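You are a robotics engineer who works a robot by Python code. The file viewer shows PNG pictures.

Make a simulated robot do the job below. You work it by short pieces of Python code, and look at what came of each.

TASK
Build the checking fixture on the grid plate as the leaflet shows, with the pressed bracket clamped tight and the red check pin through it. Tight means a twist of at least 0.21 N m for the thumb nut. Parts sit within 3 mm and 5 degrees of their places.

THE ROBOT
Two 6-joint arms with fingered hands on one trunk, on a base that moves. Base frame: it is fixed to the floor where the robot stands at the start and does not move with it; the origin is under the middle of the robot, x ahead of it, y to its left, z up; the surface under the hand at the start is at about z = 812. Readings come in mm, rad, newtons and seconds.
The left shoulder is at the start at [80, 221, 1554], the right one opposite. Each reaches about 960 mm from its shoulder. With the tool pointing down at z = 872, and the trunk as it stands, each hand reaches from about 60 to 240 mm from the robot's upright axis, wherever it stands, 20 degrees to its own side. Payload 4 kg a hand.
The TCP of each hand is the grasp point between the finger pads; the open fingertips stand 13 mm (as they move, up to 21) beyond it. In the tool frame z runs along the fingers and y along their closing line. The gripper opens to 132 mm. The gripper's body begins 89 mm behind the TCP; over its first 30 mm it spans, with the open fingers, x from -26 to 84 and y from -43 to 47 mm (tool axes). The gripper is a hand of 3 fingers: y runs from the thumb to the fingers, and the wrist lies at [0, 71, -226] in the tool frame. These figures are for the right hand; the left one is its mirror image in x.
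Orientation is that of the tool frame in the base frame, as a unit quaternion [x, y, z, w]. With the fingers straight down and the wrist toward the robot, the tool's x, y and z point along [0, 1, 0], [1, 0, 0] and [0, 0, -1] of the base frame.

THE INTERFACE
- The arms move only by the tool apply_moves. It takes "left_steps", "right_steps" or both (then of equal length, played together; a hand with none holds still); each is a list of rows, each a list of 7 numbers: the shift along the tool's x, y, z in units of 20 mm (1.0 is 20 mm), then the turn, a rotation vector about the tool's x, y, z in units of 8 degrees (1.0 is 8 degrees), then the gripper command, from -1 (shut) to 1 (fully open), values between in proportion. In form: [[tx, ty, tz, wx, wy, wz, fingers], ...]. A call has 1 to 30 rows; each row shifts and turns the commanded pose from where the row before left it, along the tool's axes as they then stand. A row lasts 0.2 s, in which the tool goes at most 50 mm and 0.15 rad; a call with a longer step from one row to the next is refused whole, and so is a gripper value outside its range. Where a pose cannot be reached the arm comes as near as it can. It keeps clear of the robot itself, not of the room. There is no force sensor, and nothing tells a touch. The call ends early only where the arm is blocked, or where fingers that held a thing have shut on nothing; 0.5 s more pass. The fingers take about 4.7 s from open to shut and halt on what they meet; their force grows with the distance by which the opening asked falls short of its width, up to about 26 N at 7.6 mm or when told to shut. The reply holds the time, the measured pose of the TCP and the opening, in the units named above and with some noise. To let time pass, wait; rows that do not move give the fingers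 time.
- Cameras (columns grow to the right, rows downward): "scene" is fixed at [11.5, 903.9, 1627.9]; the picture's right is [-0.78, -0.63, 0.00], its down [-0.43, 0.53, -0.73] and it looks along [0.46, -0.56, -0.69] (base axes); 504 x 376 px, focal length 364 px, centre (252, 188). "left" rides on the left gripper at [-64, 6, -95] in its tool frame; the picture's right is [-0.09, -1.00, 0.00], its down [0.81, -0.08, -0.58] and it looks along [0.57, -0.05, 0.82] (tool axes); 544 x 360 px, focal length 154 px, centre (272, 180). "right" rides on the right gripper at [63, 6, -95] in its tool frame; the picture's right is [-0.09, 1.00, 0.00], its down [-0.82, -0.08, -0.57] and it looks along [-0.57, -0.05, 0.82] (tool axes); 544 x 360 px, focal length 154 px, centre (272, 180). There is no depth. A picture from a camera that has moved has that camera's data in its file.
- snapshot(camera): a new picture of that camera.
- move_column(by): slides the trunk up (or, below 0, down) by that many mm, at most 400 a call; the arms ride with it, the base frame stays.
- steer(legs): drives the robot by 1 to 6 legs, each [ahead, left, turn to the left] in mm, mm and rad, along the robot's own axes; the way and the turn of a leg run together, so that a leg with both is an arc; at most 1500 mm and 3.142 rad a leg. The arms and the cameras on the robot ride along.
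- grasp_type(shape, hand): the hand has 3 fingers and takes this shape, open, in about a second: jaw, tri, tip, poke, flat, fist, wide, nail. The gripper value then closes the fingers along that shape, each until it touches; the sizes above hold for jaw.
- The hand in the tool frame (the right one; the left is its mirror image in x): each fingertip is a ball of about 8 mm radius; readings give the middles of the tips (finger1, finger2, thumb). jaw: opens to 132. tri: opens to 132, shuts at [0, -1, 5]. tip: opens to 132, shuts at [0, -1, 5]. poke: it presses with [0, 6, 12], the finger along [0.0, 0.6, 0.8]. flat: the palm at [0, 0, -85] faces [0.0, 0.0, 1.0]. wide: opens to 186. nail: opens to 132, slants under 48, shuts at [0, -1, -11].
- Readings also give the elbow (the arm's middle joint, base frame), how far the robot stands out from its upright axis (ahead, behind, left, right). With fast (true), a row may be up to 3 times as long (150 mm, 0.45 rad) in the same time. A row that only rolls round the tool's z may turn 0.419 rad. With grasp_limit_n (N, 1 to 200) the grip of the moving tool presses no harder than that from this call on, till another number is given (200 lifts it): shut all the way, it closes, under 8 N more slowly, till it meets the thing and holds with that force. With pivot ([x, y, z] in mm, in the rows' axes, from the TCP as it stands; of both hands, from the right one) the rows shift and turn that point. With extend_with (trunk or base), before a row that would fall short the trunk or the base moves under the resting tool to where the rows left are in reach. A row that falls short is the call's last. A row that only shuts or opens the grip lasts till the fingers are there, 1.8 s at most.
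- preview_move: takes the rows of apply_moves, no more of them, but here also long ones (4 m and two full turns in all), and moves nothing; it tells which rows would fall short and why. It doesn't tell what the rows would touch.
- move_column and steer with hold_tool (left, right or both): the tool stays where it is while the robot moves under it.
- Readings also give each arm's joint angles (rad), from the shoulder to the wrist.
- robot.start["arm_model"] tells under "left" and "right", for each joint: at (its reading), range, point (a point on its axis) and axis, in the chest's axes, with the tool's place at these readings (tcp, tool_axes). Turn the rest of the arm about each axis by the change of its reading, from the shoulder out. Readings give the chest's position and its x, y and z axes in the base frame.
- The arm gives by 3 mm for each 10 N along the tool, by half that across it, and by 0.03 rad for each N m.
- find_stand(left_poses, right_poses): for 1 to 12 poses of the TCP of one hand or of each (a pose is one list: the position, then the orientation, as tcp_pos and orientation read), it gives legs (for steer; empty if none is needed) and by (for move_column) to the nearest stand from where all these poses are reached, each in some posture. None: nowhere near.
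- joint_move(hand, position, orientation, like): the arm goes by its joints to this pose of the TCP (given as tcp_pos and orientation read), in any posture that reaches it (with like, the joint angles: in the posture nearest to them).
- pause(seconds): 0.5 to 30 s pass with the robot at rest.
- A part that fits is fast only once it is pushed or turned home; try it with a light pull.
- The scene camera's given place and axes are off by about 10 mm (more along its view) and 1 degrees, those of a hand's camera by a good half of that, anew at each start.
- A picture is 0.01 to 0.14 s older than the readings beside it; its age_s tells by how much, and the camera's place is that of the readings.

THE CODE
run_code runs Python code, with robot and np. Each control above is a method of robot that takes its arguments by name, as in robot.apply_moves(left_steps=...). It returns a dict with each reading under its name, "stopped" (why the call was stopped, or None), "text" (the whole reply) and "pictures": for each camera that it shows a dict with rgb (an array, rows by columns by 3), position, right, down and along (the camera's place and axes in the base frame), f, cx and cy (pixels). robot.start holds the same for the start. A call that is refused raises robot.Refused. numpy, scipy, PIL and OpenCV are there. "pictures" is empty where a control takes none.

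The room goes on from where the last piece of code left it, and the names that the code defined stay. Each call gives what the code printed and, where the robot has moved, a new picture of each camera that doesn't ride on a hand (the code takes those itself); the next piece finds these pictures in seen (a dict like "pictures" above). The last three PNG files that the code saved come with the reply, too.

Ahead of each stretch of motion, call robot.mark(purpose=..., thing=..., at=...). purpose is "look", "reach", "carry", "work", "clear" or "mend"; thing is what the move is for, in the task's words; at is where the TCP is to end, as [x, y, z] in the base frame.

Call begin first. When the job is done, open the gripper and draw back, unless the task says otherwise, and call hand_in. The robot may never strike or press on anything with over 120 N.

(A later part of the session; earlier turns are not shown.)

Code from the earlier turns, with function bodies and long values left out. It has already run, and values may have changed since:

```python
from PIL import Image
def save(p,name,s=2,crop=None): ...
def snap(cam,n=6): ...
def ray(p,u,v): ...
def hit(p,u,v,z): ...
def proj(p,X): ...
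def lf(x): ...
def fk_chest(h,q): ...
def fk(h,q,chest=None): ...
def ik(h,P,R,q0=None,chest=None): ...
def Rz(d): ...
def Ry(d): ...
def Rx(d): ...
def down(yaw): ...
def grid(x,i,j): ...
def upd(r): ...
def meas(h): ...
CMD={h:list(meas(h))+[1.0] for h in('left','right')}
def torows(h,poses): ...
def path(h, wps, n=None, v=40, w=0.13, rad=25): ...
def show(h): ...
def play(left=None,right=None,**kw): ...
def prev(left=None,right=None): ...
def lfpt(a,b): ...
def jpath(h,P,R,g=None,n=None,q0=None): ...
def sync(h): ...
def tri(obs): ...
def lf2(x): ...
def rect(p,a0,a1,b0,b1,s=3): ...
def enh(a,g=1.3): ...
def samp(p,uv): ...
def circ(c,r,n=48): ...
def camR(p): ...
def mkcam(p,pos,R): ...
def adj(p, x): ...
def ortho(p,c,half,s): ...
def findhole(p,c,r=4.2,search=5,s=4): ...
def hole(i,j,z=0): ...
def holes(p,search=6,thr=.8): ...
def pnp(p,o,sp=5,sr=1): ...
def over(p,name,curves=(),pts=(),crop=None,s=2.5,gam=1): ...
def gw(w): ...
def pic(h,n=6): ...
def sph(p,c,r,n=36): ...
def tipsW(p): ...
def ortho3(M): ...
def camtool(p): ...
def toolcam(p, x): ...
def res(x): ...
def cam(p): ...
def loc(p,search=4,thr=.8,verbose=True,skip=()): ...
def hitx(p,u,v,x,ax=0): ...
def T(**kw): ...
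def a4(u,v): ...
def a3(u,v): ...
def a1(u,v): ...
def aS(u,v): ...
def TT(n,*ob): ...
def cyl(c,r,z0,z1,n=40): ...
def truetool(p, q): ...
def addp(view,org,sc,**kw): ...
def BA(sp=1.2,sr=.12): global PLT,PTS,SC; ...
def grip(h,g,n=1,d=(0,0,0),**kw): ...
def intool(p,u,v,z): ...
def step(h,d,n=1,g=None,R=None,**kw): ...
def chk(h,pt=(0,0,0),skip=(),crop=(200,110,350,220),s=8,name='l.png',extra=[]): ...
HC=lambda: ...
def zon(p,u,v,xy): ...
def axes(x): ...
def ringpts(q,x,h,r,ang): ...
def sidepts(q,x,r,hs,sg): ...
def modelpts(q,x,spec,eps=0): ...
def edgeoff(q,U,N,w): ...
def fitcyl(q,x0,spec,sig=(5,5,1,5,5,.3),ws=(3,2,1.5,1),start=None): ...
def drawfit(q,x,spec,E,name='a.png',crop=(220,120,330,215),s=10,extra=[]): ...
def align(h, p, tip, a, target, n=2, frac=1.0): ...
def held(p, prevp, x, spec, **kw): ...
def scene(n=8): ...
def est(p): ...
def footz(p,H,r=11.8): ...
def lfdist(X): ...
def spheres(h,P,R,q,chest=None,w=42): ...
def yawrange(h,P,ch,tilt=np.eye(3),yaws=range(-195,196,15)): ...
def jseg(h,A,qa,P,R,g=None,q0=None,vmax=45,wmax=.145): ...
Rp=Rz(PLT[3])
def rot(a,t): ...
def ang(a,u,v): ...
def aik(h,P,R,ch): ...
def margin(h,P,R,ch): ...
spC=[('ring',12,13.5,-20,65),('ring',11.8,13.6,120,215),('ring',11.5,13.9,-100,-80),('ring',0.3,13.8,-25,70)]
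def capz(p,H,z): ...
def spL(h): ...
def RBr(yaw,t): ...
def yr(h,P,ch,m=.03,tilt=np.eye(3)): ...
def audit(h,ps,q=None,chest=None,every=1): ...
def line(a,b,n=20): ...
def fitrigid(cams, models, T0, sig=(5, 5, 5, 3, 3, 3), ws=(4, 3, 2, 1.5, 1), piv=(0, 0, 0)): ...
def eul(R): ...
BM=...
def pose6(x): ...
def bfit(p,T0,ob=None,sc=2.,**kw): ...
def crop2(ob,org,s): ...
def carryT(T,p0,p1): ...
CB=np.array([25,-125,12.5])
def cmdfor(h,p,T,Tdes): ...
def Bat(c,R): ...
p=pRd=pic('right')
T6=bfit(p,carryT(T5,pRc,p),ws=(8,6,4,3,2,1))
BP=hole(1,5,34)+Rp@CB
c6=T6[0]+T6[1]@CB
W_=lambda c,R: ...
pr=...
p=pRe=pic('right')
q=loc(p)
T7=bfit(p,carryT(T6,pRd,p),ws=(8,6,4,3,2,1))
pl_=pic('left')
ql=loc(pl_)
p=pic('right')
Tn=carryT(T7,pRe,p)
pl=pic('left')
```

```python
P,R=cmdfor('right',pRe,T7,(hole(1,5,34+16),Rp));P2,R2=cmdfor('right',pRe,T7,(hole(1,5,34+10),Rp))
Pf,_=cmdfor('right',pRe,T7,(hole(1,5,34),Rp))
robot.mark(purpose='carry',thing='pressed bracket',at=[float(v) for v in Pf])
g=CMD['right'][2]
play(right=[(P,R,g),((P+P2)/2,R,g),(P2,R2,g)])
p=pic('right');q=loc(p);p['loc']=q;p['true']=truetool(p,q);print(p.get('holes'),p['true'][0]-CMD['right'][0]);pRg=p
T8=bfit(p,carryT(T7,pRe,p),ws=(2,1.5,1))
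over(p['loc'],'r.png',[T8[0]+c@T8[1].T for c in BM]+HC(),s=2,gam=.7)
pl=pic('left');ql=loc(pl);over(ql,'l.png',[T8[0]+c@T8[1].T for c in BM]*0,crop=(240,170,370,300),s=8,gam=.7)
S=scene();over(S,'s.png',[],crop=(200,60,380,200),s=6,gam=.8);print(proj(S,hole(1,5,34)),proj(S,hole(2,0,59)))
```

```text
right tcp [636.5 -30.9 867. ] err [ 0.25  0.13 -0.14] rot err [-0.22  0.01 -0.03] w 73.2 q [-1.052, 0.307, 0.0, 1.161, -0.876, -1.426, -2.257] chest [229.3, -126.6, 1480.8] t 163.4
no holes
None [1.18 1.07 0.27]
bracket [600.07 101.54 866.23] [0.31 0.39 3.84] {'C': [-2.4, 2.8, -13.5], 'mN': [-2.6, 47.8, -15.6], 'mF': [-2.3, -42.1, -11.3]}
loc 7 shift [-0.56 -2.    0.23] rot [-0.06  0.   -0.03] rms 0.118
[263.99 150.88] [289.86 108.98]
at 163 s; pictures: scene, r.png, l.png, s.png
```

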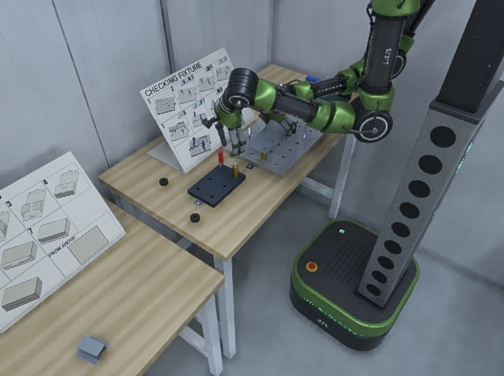

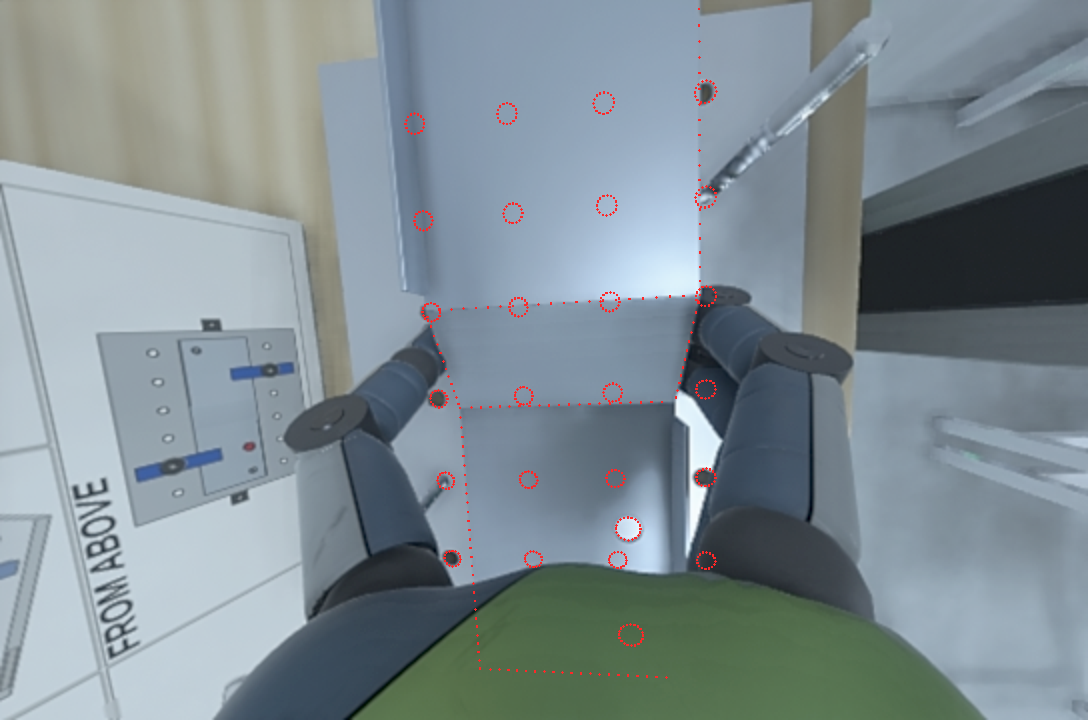

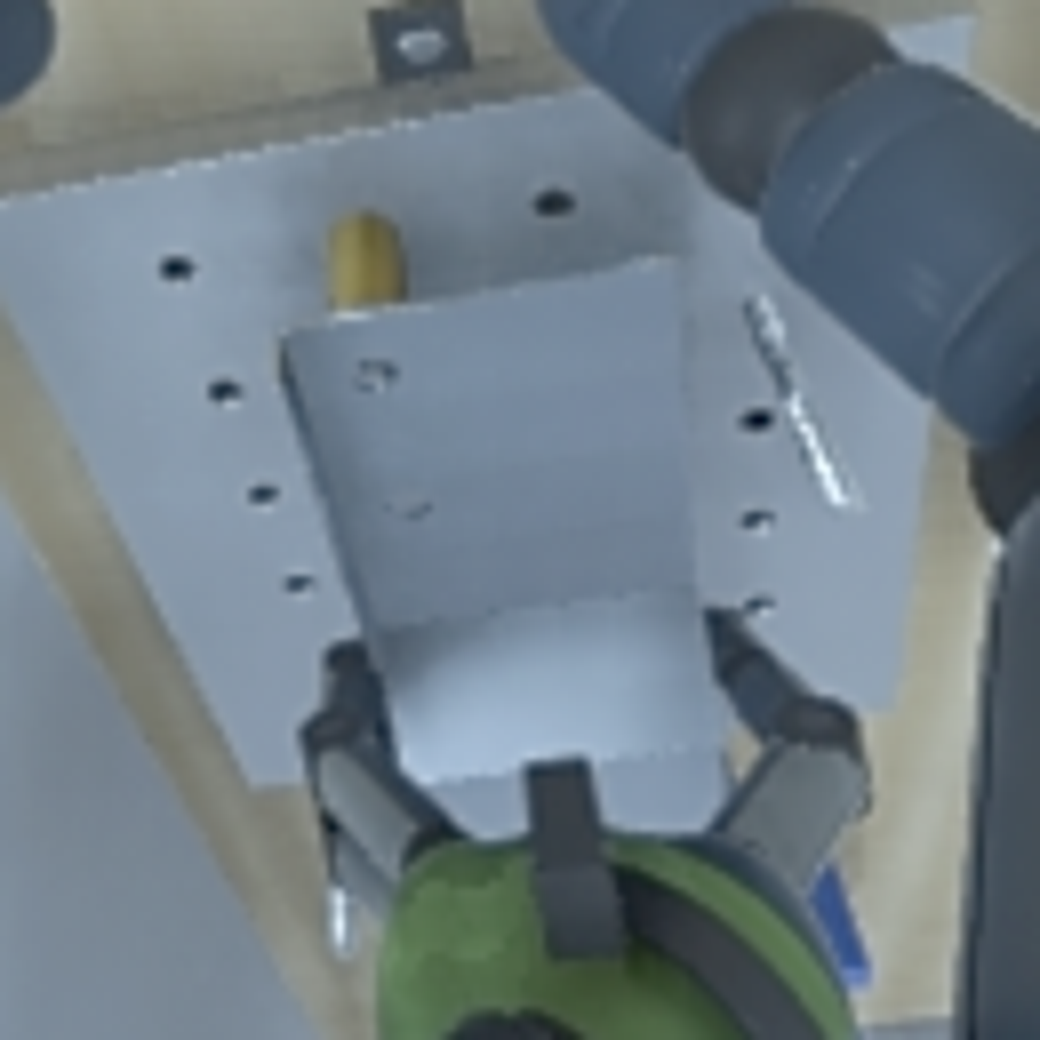

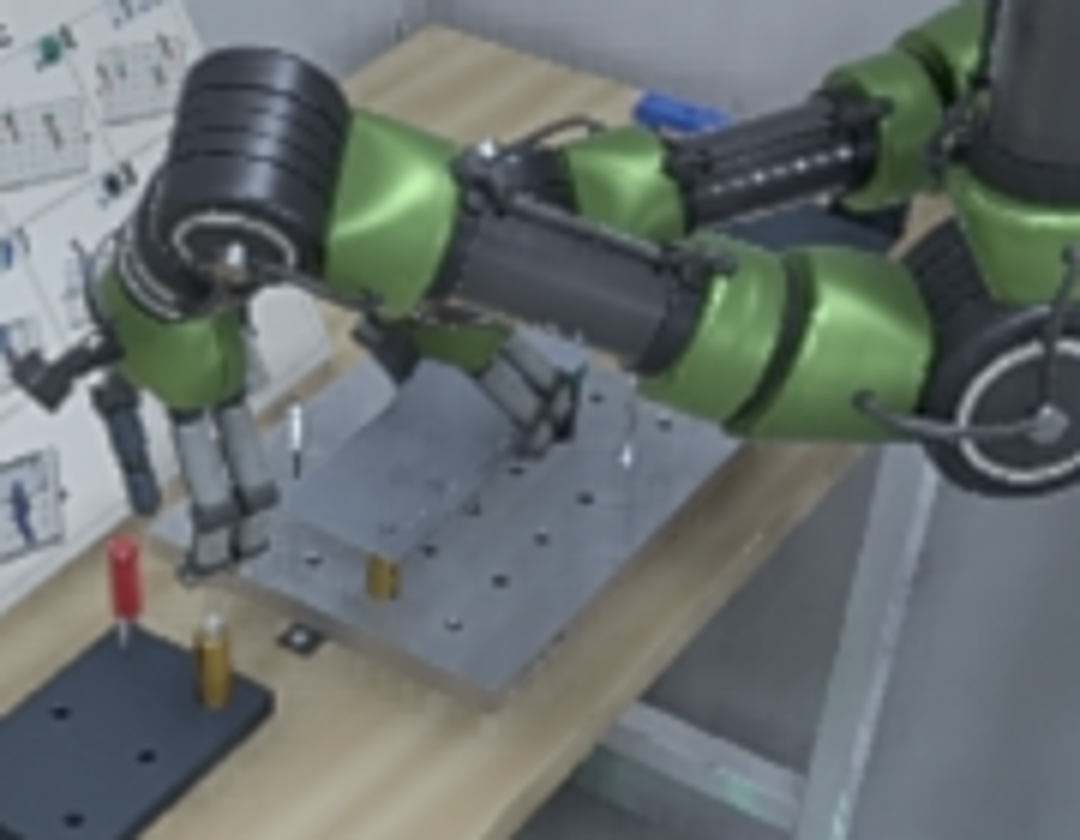

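```python
def loc2(p,keys,search=3):
    q=cam(p);o={}
    for k in keys:
        u,c=findhole(q,hole(*k),search=search);print(k,u-proj(q,hole(*k)),round(c,2))
        if c>.55:o[k]=u
    q2,x,e=pnp(q,o,1.5,.12);print('shift',q2['position']-q['position'],x[3:],e);p['loc']=q2;p['true']=truetool(p,q2);print('true-cmd',p['true'][0]-p['cmd'][0]);return q2
loc2(pRg,[(3,3),(0,4),(3,5),(0,0)])
T8=bfit(pRg,carryT(T7,pRe,pRg),ws=(2,1.5,1))
print(T8[0]-hole(1,5,34),T8[0]+T8[1]@[50,-250,25]-hole(2,0,59))
over(pRg['loc'],'r.png',[T8[0]+c@T8[1].T for c in BM]+HC(),crop=(180,20,400,300),s=4,gam=.7)
over(ql,'l.png',[circ(T8[0],4.3,12),np.array([hole(1,5,46)]*2)],crop=(272,190,312,240),s=20,gam=.7)
```

```text
(3, 3) [-0.72  0.22] 0.76
Traceback (most recent call last):
  File "code101", line 7, in <module>
    loc2(pRg,[(3,3),(0,4),(3,5),(0,0)])
    ~~~~^^^^^^^^^^^^^^^^^^^^^^^^^^^^^^^
  File "code101", line 4, in loc2
    u,c=findhole(q,hole(*k),search=search);print(k,u-proj(q,hole(*k)),round(c,2))
                                                   ~^~~~~~~~~~~~~~~~~
TypeError: unsupported operand type(s) for -: 'NoneType' and 'float'
at 163 s; pictures: none, as the robot has not moved
```

```python
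def darkc(q,k,r=7):
    u0=proj(q,hole(*k));G=q['rgb'].mean(2);x0,y0=int(u0[0])-r,int(u0[1])-r
    W=G[y0:y0+2*r+1,x0:x0+2*r+1];return u0,W
def loc2(p,keys,search=3):
    q=cam(p);o={}
    for k in keys:
        u,c=findhole(q,hole(*k),search=search)
        if u is None: print(k,'none');continue
        print(k,u-proj(q,hole(*k)),round(c,2))
        if c>.55:o[k]=u
    q2,x,e=pnp(q,o,1.5,.12);print('shift',q2['position']-q['position'],x[3:],e);p['loc']=q2;p['true']=truetool(p,q2);print('true-cmd',p['true'][0]-p['cmd'][0]);return q2
loc2(pRg,[(3,3),(0,4),(3,5),(0,0)])
T8=bfit(pRg,carryT(T7,pRe,pRg),ws=(2,1.5,1))
print(T8[0]-hole(1,5,34),T8[0]+T8[1]@[50,-250,25]-hole(2,0,59))
over(pRg['loc'],'r.png',[T8[0]+c@T8[1].T for c in BM]+HC(),crop=(180,20,400,300),s=4,gam=.7)
over(ql,'l.png',[circ(T8[0],4.3,12),np.array([hole(1,5,46)]*2)],crop=(272,190,312,240),s=20,gam=.7)
```

```text
(3, 3) [-0.72  0.22] 0.76
(0, 4) none
(3, 5) [-0.65 -0.34] 0.78
(0, 0) [-0.11  0.76] 0.8
shift [-0.55 -0.53  0.18] [-0.06  0.01 -0.17] 0.1664523569981503
true-cmd [0.64 0.66 0.45]
bracket [599.13 101.02 866.52] [0.36 0.38 4.01] {'C': [-2.4, 2.8, -13.5], 'mN': [-2.6, 47.8, -15.6], 'mF': [-2.3, -42.1, -11.3]}
[ 0.44 -0.52 11.34] [ 1.05 -0.55  9.4 ]
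at 163 s; pictures: r.png, l.png
```

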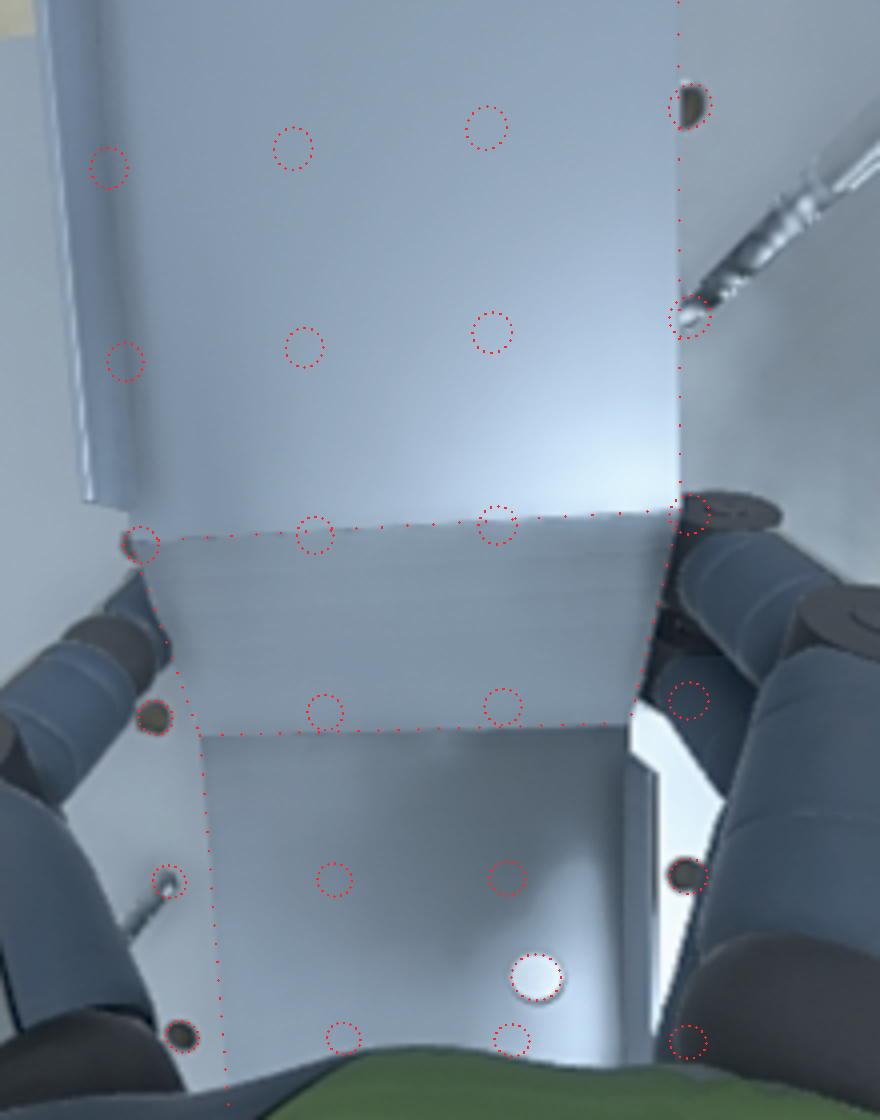

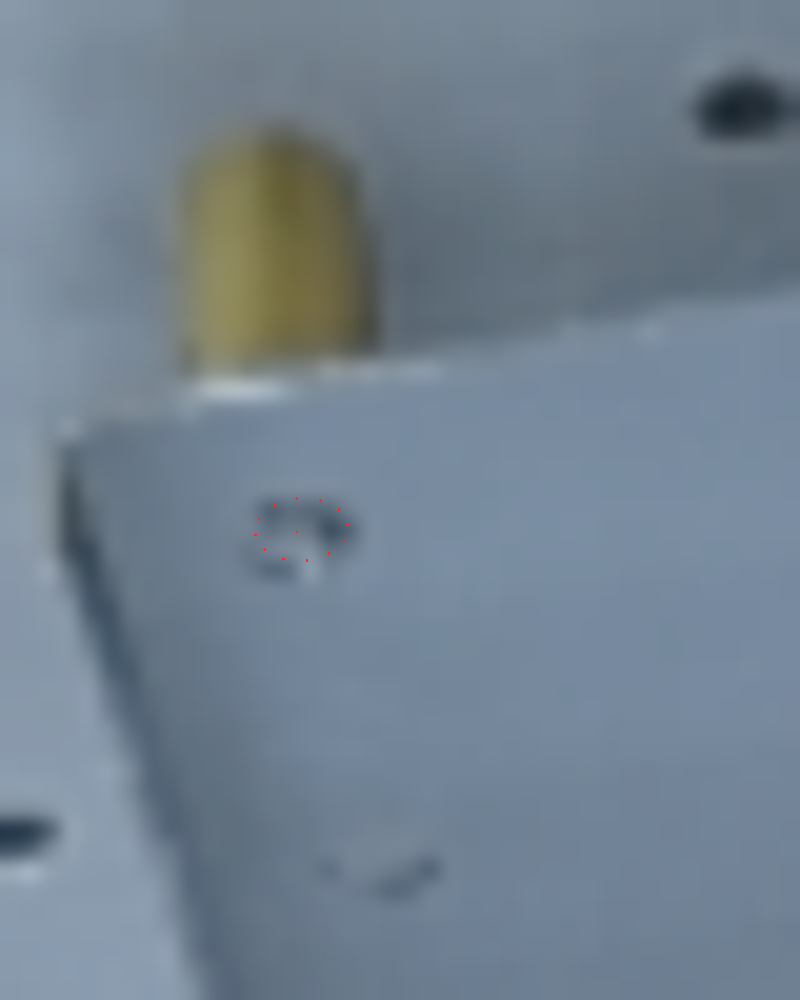

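```python
P=CMD['right'][0];R=CMD['right'][1]
play(right=[(P+[-.5,.3,-3],R,g),(P+[-.7,.4,-6],R,g),(P+[-.7,.4,-8.5],R,g),(P+[-.7,.4,-10.8],R,g)])
p=pic('right');loc2(p,[(3,3),(0,4),(3,5),(0,0)]);pRh=p
T9=bfit(p,carryT(T8,pRg,p),ws=(3,2,1.5,1))
print(T9[0]-hole(1,5,34),T9[0]+T9[1]@[50,-250,25]-hole(2,0,59))
over(p['loc'],'r.png',[T9[0]+c@T9[1].T for c in BM]+HC(),s=2,gam=.7)
pl=pic('left');ql=loc(pl);over(ql,'l.png',[hole(1,5,34)+c@Rp.T for c in BM],crop=(240,170,370,300),s=8,gam=.7)
```

```text
right tcp [637.1 -31.3 857.7] err [ 1.55 -0.67  1.36] rot err [-0.12 -0.04  0.07] w 73.2 q [-1.052, 0.312, 0.0, 1.124, -0.881, -1.405, -2.232] chest [229.3, -126.7, 1480.8] t 164.5
(3, 3) [-0.69  0.18] 0.58
(0, 4) none
(3, 5) none
(0, 0) [-0.93  1.9 ] 0.98
shift [-0.76 -0.62  0.7 ] [ 0.03  0.04 -0.17] 0.09400180665182654
true-cmd [-0.17  0.04  1.9 ]
bracket [597.83 101.04 859.19] [0.87 1.11 4.03] {'C': [-2.3, 2.4, -14.0], 'mN': [-2.2, 47.3, -16.6], 'mF': [-2.3, -42.5, -11.4]}
[-0.86 -0.5   4.02] [ 0.11 -0.69 -0.88]
loc 8 shift [-0.49 -1.94  0.17] rot [-0.06  0.01 -0.04] rms 0.409
at 165 s; pictures: scene, r.png, l.png
```

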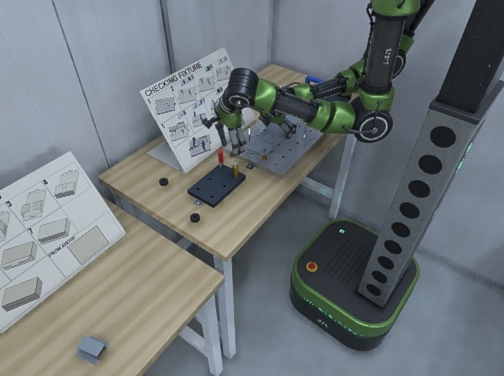

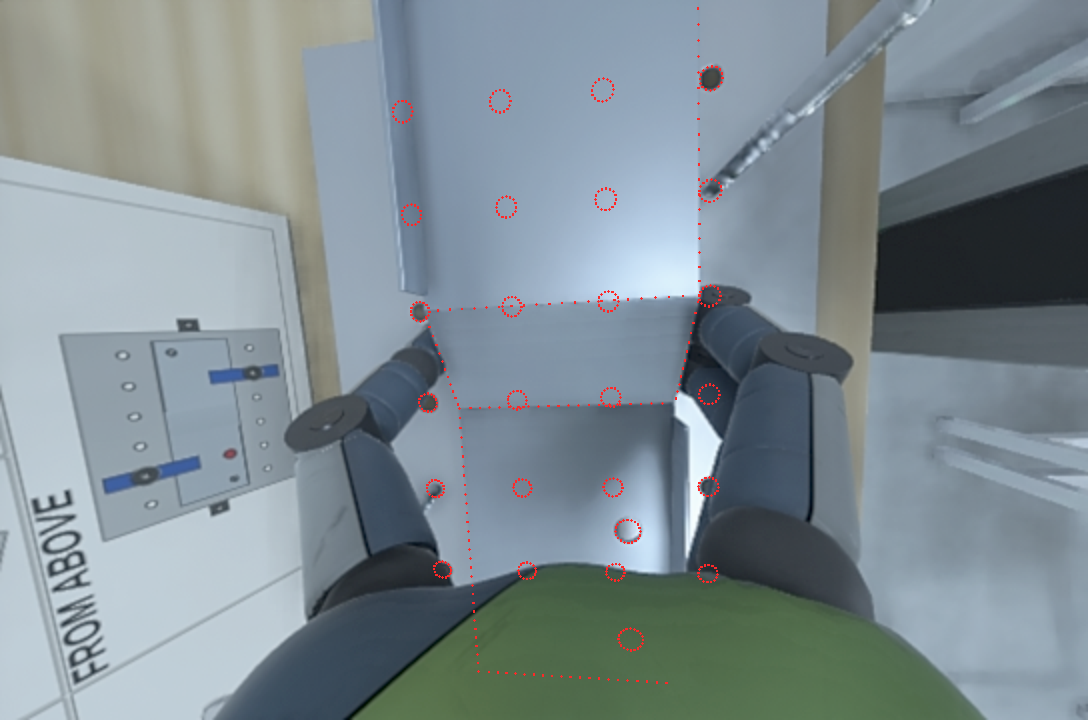

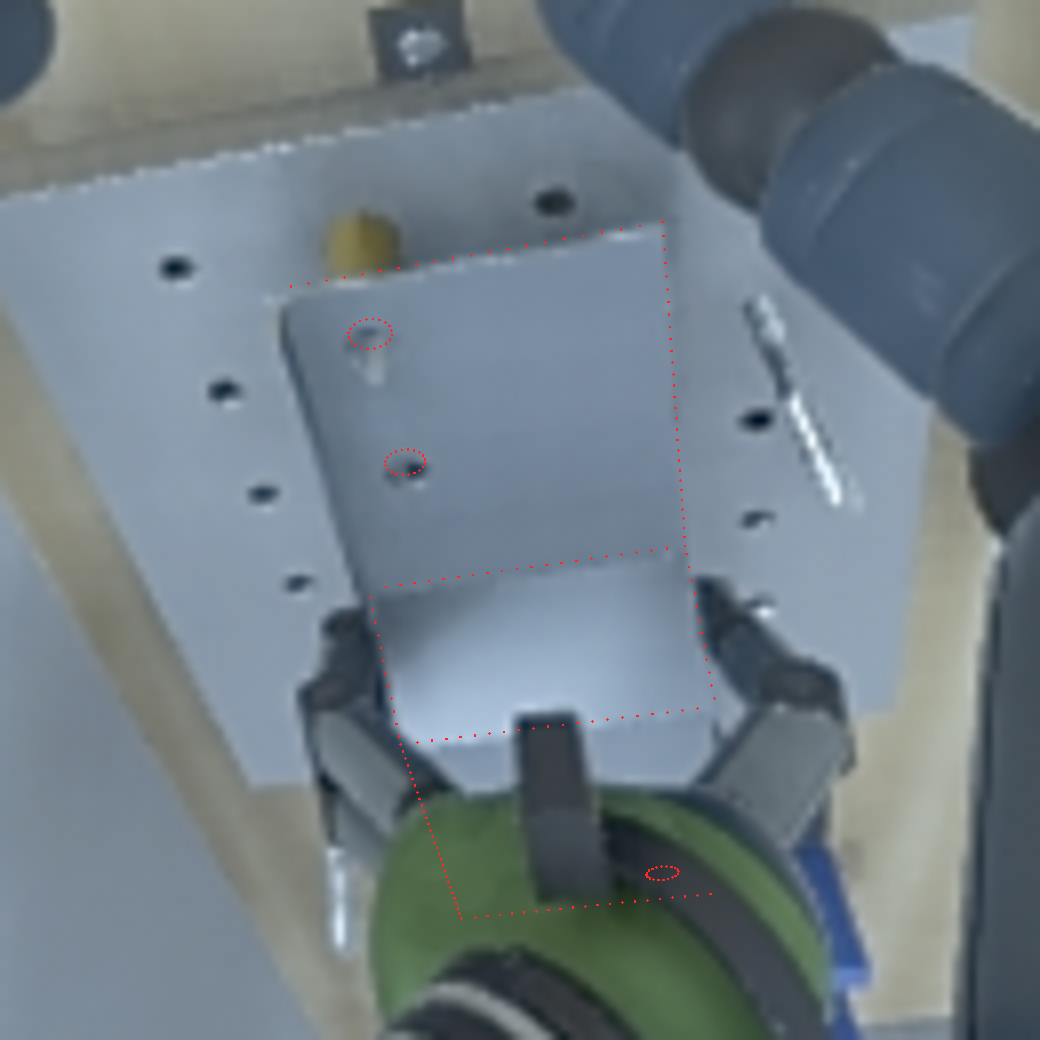

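```python
P=CMD['right'][0];R=CMD['right'][1]
robot.mark(purpose='clear',thing='pressed bracket',at=[float(v) for v in P-R[:,2]*70])
play(right=[(P,R,gw(88)),(P,R,gw(108))])
p=pic('right');loc2(p,[(3,2),(3,3),(0,4),(3,5),(0,0)]);pRi=p
T10=bfit(p,(hole(1,5,35),Rp),ws=(3,2,1.5,1))
print(T10[0]-hole(1,5,34),T10[0]+T10[1]@[50,-250,25]-hole(2,0,59))
over(p['loc'],'r.png',[T10[0]+c@T10[1].T for c in BM]+HC(),s=2,gam=.7)
pl=pic('left');ql=loc(pl);over(ql,'l.png',[hole(1,5,34)+c@Rp.T for c in BM],crop=(240,170,370,300),s=8,gam=.7);print(p['tips'])
```

```text
right tcp [636.7 -31.5 857.8] err [ 1.15 -0.87  1.46] rot err [-0.12 -0.04  0.07] w 106.9 q [-1.052, 0.312, 0.0, 1.126, -0.88, -1.407, -2.232] chest [229.1, -126.8, 1480.8] t 166.3
(3, 2) [0.05 0.23] 0.54
(3, 3) [-0.27  0.5 ] 0.98
(0, 4) none
(3, 5) none
(0, 0) [-1.17  1.68] 0.97
shift [-0.6  -0.72  0.75] [ 0.02  0.02 -0.01] 0.011933628916984138
true-cmd [-0.34 -0.22  2.05]
bracket [598.69 101.07 859.08] [0.84 0.94 3.8 ] {'C': [-2.5, 1.9, -13.9], 'mN': [-2.5, 46.8, -16.5], 'mF': [-2.4, -43.0, -11.4]}
[ 0.01 -0.47  3.9 ] [-0.05 -0.91 -0.68]
loc 8 shift [-0.58 -1.91  0.28] rot [-0.07  0.   -0.05] rms 0.327
[[ 11.5  61.1   5.1]
 [-11.3  60.8   5. ]
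 [ -0.2 -62.9   4. ]]
at 166 s; pictures: scene, r.png, l.png
```

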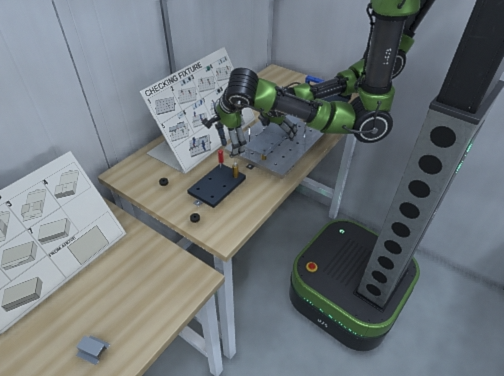

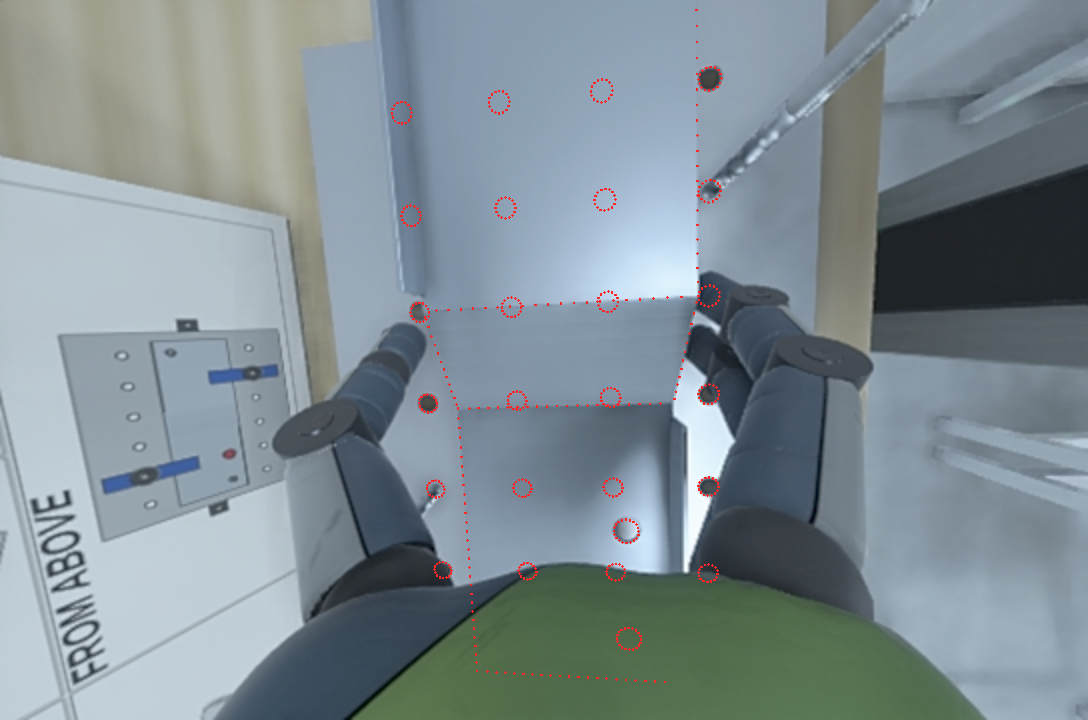

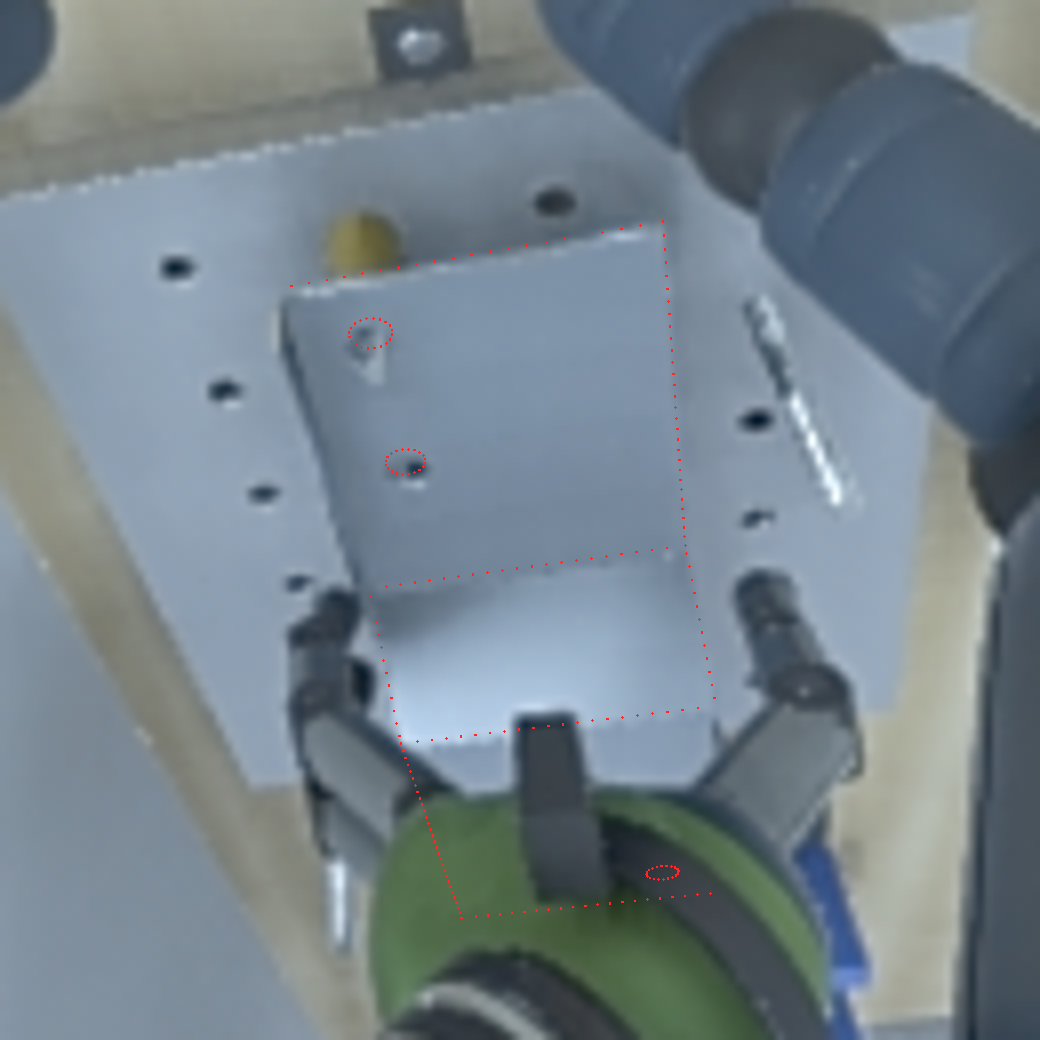

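```python
print({k:np.round(v,1).tolist() for k,v in PTS.items() if k.startswith('c')})
P=CMD['right'][0]
ps=path('right',[(P+[0,0,50],None,None,25),((655,-120,965),down(160),gw(80))])
audit('right',ps);prev(right=ps)
sv=list(CMD['right']);CMD['right']=list(ps[-1])
ps2=path('right',[((728,-427,935),down(94),gw(50))]);audit('right',ps2);CMD['right']=sv
print(spC)
```

```text
{'cap1': [471.7, 448.9, 813.7], 'cap2': [916.6, 383.7, 812.6], 'cah': [723.4, -336.0, 852.8], 'cbh': [730.1, -427.4, 875.6], 'caNL': [663.1, -330.3, 851.3], 'caNR': [664.9, -353.0, 853.3], 'caFL': [762.6, -321.8, 851.9], 'caFR': [763.9, -344.9, 853.2], 'cbNL': [670.4, -417.6, 876.5], 'cbNR': [672.8, -442.1, 876.8], 'cbFL': [768.3, -410.8, 876.2], 'cbFR': [769.9, -435.1, 876.4]}
0 [636. -31. 879.] tilt 29 [-1.05  0.31  1.19 -0.87 -1.45 -2.28] e 0.0 leaf 106 zmin 857 ymin -295
1 [636. -31. 901.] tilt 29 [-1.05  0.3   1.27 -0.86 -1.49 -2.33] e 0.0 leaf 117 zmin 879 ymin -298
2 [638. -42. 914.] tilt 25 [-1.02  0.25  1.39 -0.83 -1.52 -2.33] e 0.0 leaf 124 zmin 892 ymin -314
3 [641. -58. 924.] tilt 20 [-0.97  0.2   1.51 -0.79 -1.53 -2.3 ] e 0.0 leaf 130 zmin 903 ymin -333
4 [645. -73. 934.] tilt 15 [-0.92  0.15  1.62 -0.75 -1.54 -2.27] e 0.0 leaf 136 zmin 914 ymin -350
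5 [648. -89. 945.] tilt 10 [-0.86  0.11  1.72 -0.71 -1.55 -2.24] e 0.0 leaf 142 zmin 926 ymin -366
6 [ 652. -104.  955.] tilt 5 [-0.8   0.07  1.81 -0.66 -1.55 -2.2 ] e 0.0 leaf 149 zmin 938 ymin -380
7 [ 655. -120.  965.] tilt 0 [-0.74  0.03  1.9  -0.6  -1.55 -2.17] e 0.0 leaf 157 zmin 951 ymin -393
every row is in reach
right fingertips at the last pose, as now bent (base frame): [[593.0, -111.0, 961.0], [602.0, -88.0, 961.0], [714.0, -142.0, 962.0]]
0 [ 663. -154.  962.] tilt 0 [-0.66  0.01  1.91 -0.62 -1.58 -2.12] e 0.0 leaf 166 zmin 947 ymin -401
1 [ 671. -188.  958.] tilt 0 [-0.59 -0.01  1.92 -0.64 -1.6  -2.08] e 0.0 leaf 183 zmin 944 ymin -406
2 [ 679. -222.  955.] tilt 0 [-0.5  -0.02  1.92 -0.65 -1.62 -2.04] e 0.0 leaf 204 zmin 941 ymin -410
3 [ 687. -256.  952.] tilt 0 [-0.42 -0.02  1.91 -0.66 -1.63 -2.  ] e 0.0 leaf 208 zmin 937 ymin -412
4 [ 696. -291.  948.] tilt 0 [-0.33 -0.01  1.89 -0.67 -1.65 -1.96] e 0.0 leaf 219 zmin 934 ymin -414
5 [ 704. -325.  945.] tilt 0 [-0.24  0.01  1.86 -0.68 -1.66 -1.93] e 0.0 leaf 233 zmin 931 ymin -415
6 [ 712. -359.  942.] tilt 0 [-0.16  0.03  1.82 -0.69 -1.68 -1.89] e 0.0 leaf 250 zmin 927 ymin -427
7 [ 720. -393.  938.] tilt 0 [-0.07  0.07  1.77 -0.7  -1.69 -1.84] e 0.0 leaf 272 zmin 924 ymin -463
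8 [ 728. -427.  935.] tilt 0 [ 0.01  0.11  1.71 -0.7  -1.71 -1.8 ] e 0.0 leaf 299 zmin 921 ymin -497
[('ring', 12, 13.5, -20, 65), ('ring', 11.8, 13.6, 120, 215), ('ring', 11.5, 13.9, -100, -80), ('ring', 0.3, 13.8, -25, 70)]
at 166 s; pictures: scene
```

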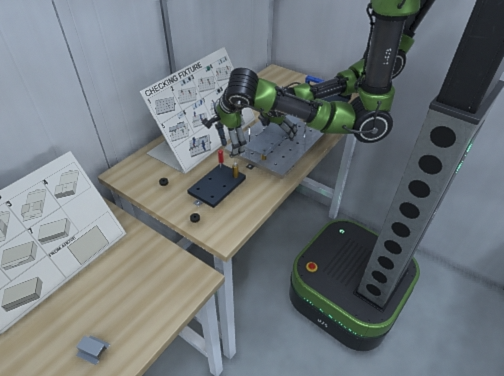

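```python
robot.mark(purpose='clear',thing='pressed bracket',at=[655,-120,965])
play(right=ps)
HID={(i,j) for i in(1,2) for j in range(6)}
p=chk('right',skip=HID,crop=None,s=2,name='r0.png');pRj=p
T11=bfit(p,T10,ws=(3,2,1.5,1))
print(T11[0]-hole(1,5,34),T11[0]+T11[1]@[50,-250,25]-hole(2,0,59))
over(p['loc'],'r.png',[T11[0]+c@T11[1].T for c in BM],s=2,gam=.7)
u=proj(p['loc'],hole(2,0,59));over(p['loc'],'r2.png',[],crop=(u[0]-25,u[1]-25,u[0]+25,u[1]+25),s=16,gam=.8)
```

```text
right tcp [ 654.8 -121.3  966. ] err [-0.2 -1.3  1. ] rot err [ 0.13 -0.19  0.05] w 77.6 q [-0.735, 0.017, 0.0, 1.916, -0.602, -1.553, -2.169] chest [228.1, -126.4, 1481.7] t 168.5
loc 7 shift [0.29 0.63 0.73] rot [ 0.01 -0.01  0.01] rms 0.066
true [ 653.95 -120.53  966.4 ] true-cmd [-1.05 -0.53  1.4 ] pt [ 653.95 -120.53  966.4 ] tips [[12.3, 47.9, 5.7], [-11.5, 48.0, 5.0], [0.4, -47.9, 4.5]]
bracket [598.4  101.25 858.19] [ 0.78 -0.13  4.  ] {'C': [-84.4, 54.6, 97.9], 'mN': [-66.1, 95.7, 97.8], 'mF': [-102.8, 13.6, 97.9]}
[-0.28 -0.29  3.02] [ 0.07 -0.5  -0.23]
at 168 s; pictures: scene, r0.png, r.png, r2.png
```

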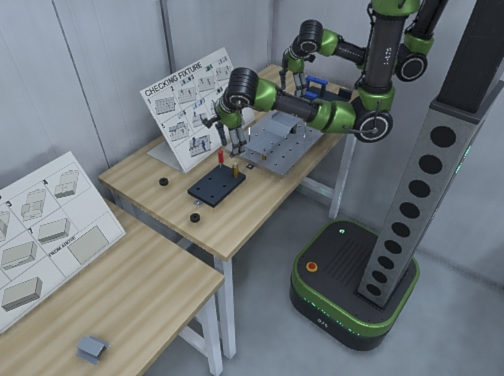

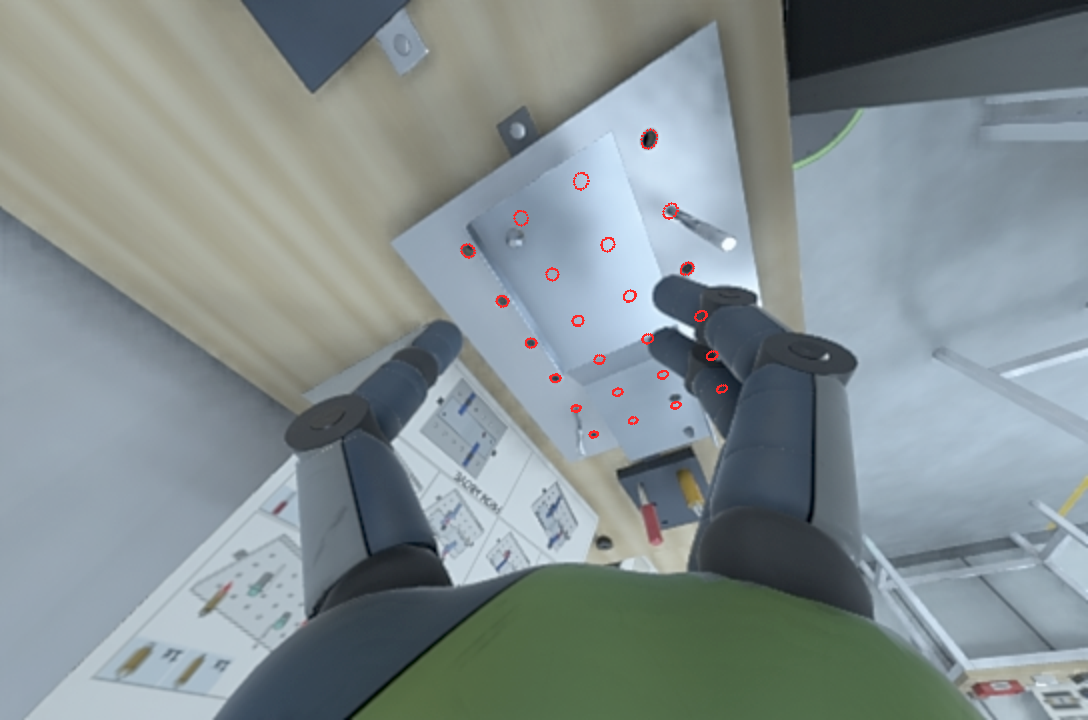

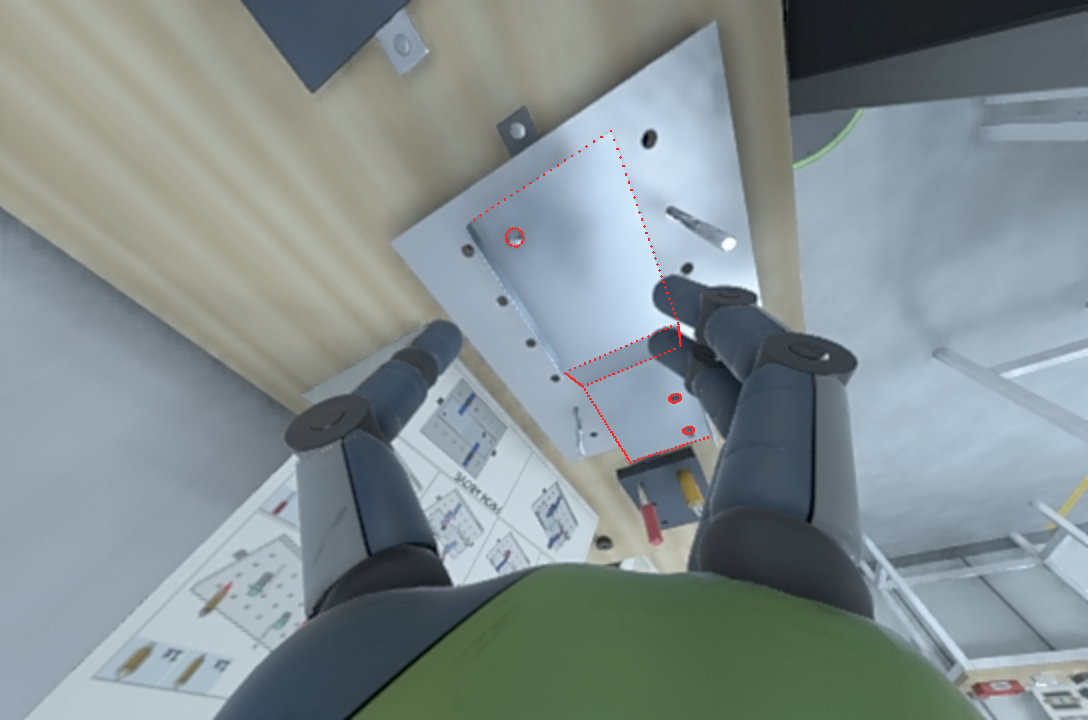

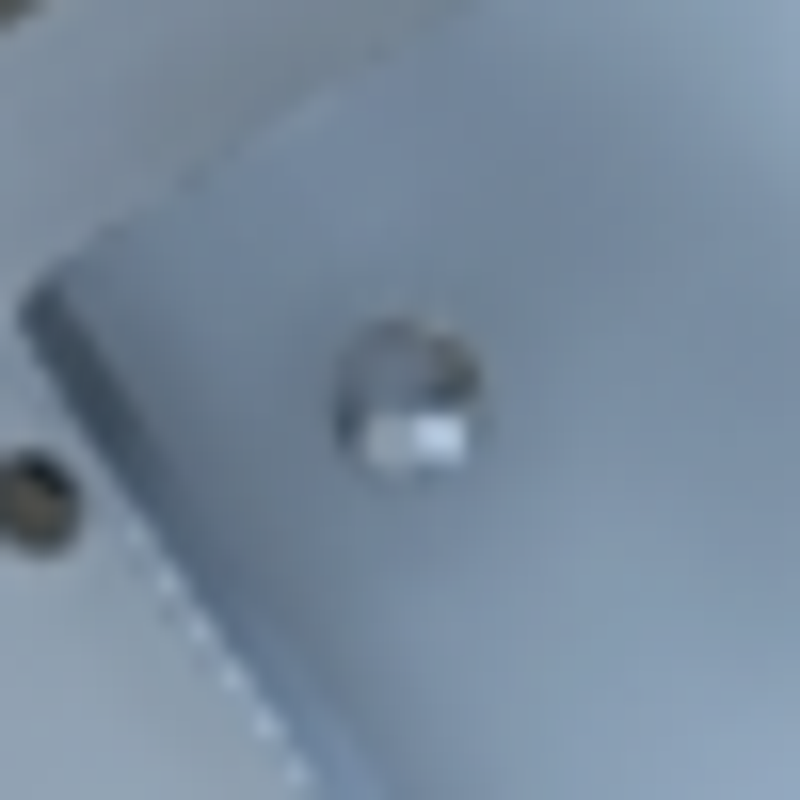

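```python
pl=pic('left',12);ql=loc(pl,skip=HID-{(2,5)});pl['loc']=ql;pl['true']=truetool(pl,ql);pLk=pl
qr=pRj['loc'];qr['vis']=lambda U:(U[:,1]<278)
T12,E=fitrigid([qr,ql],[BM,BM],T11,piv=(25,-125,12.5),ws=(2,1.5,1))
print(T12[0]-hole(1,5,34),eul(T12[1]),T12[0]+T12[1]@[50,-250,25]-hole(2,0,59),T12[0]+T12[1]@[50,-50,0]-hole(2,4,34),T12[0]+T12[1]@[0,-200,25]-hole(1,1,59))
over(ql,'l.png',[],E[1]*0,crop=(265,185,345,295),s=10,gam=.8)
over(ql,'l2.png',[T12[0]+c@T12[1].T for c in BM],crop=(265,185,345,295),s=10,gam=.8)
S=scene(16);over(S,'s.png',[],crop=(235,105,315,175),s=13,gam=.8)
for c in BM: print(c[0],c[-1],len(c))
```

```text
loc 10 shift [-0.56 -1.34  0.62] rot [-0.09  0.02 -0.01] rms 0.132
[-0.27 -0.58  2.73] [0.22 0.35 3.96] [ 0.11 -0.61  1.44] [-0.23 -0.53  2.24] [ 0.07 -0.66  1.94]
[5.2 0.  0. ] [ 4.95 -1.61  0.  ] 20
[  5.2 -50.    0. ] [  4.95 -51.61   0.  ] 20
[  55.2 -250.    25. ] [  54.95 -251.61   25.  ] 20
[70. 20.  0.] [  70. -105.    0.] 30
[ -20. -145.   25.] [ -20. -270.   25.] 30
[ -20.   -107.      1.25] [ -20.   -143.     23.75] 12
[  70.   -107.      1.25] [  70.   -143.     23.75] 12
[-15.  20.   0.] [65. 20.  0.] 20
[ -15. -105.    0.] [  65. -105.    0.] 20
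[ -15. -145.   25.] [  65. -145.   25.] 20
[ -15. -270.   25.] [  65. -270.   25.] 20
at 168 s; pictures: l.png, l2.png, s.png
```

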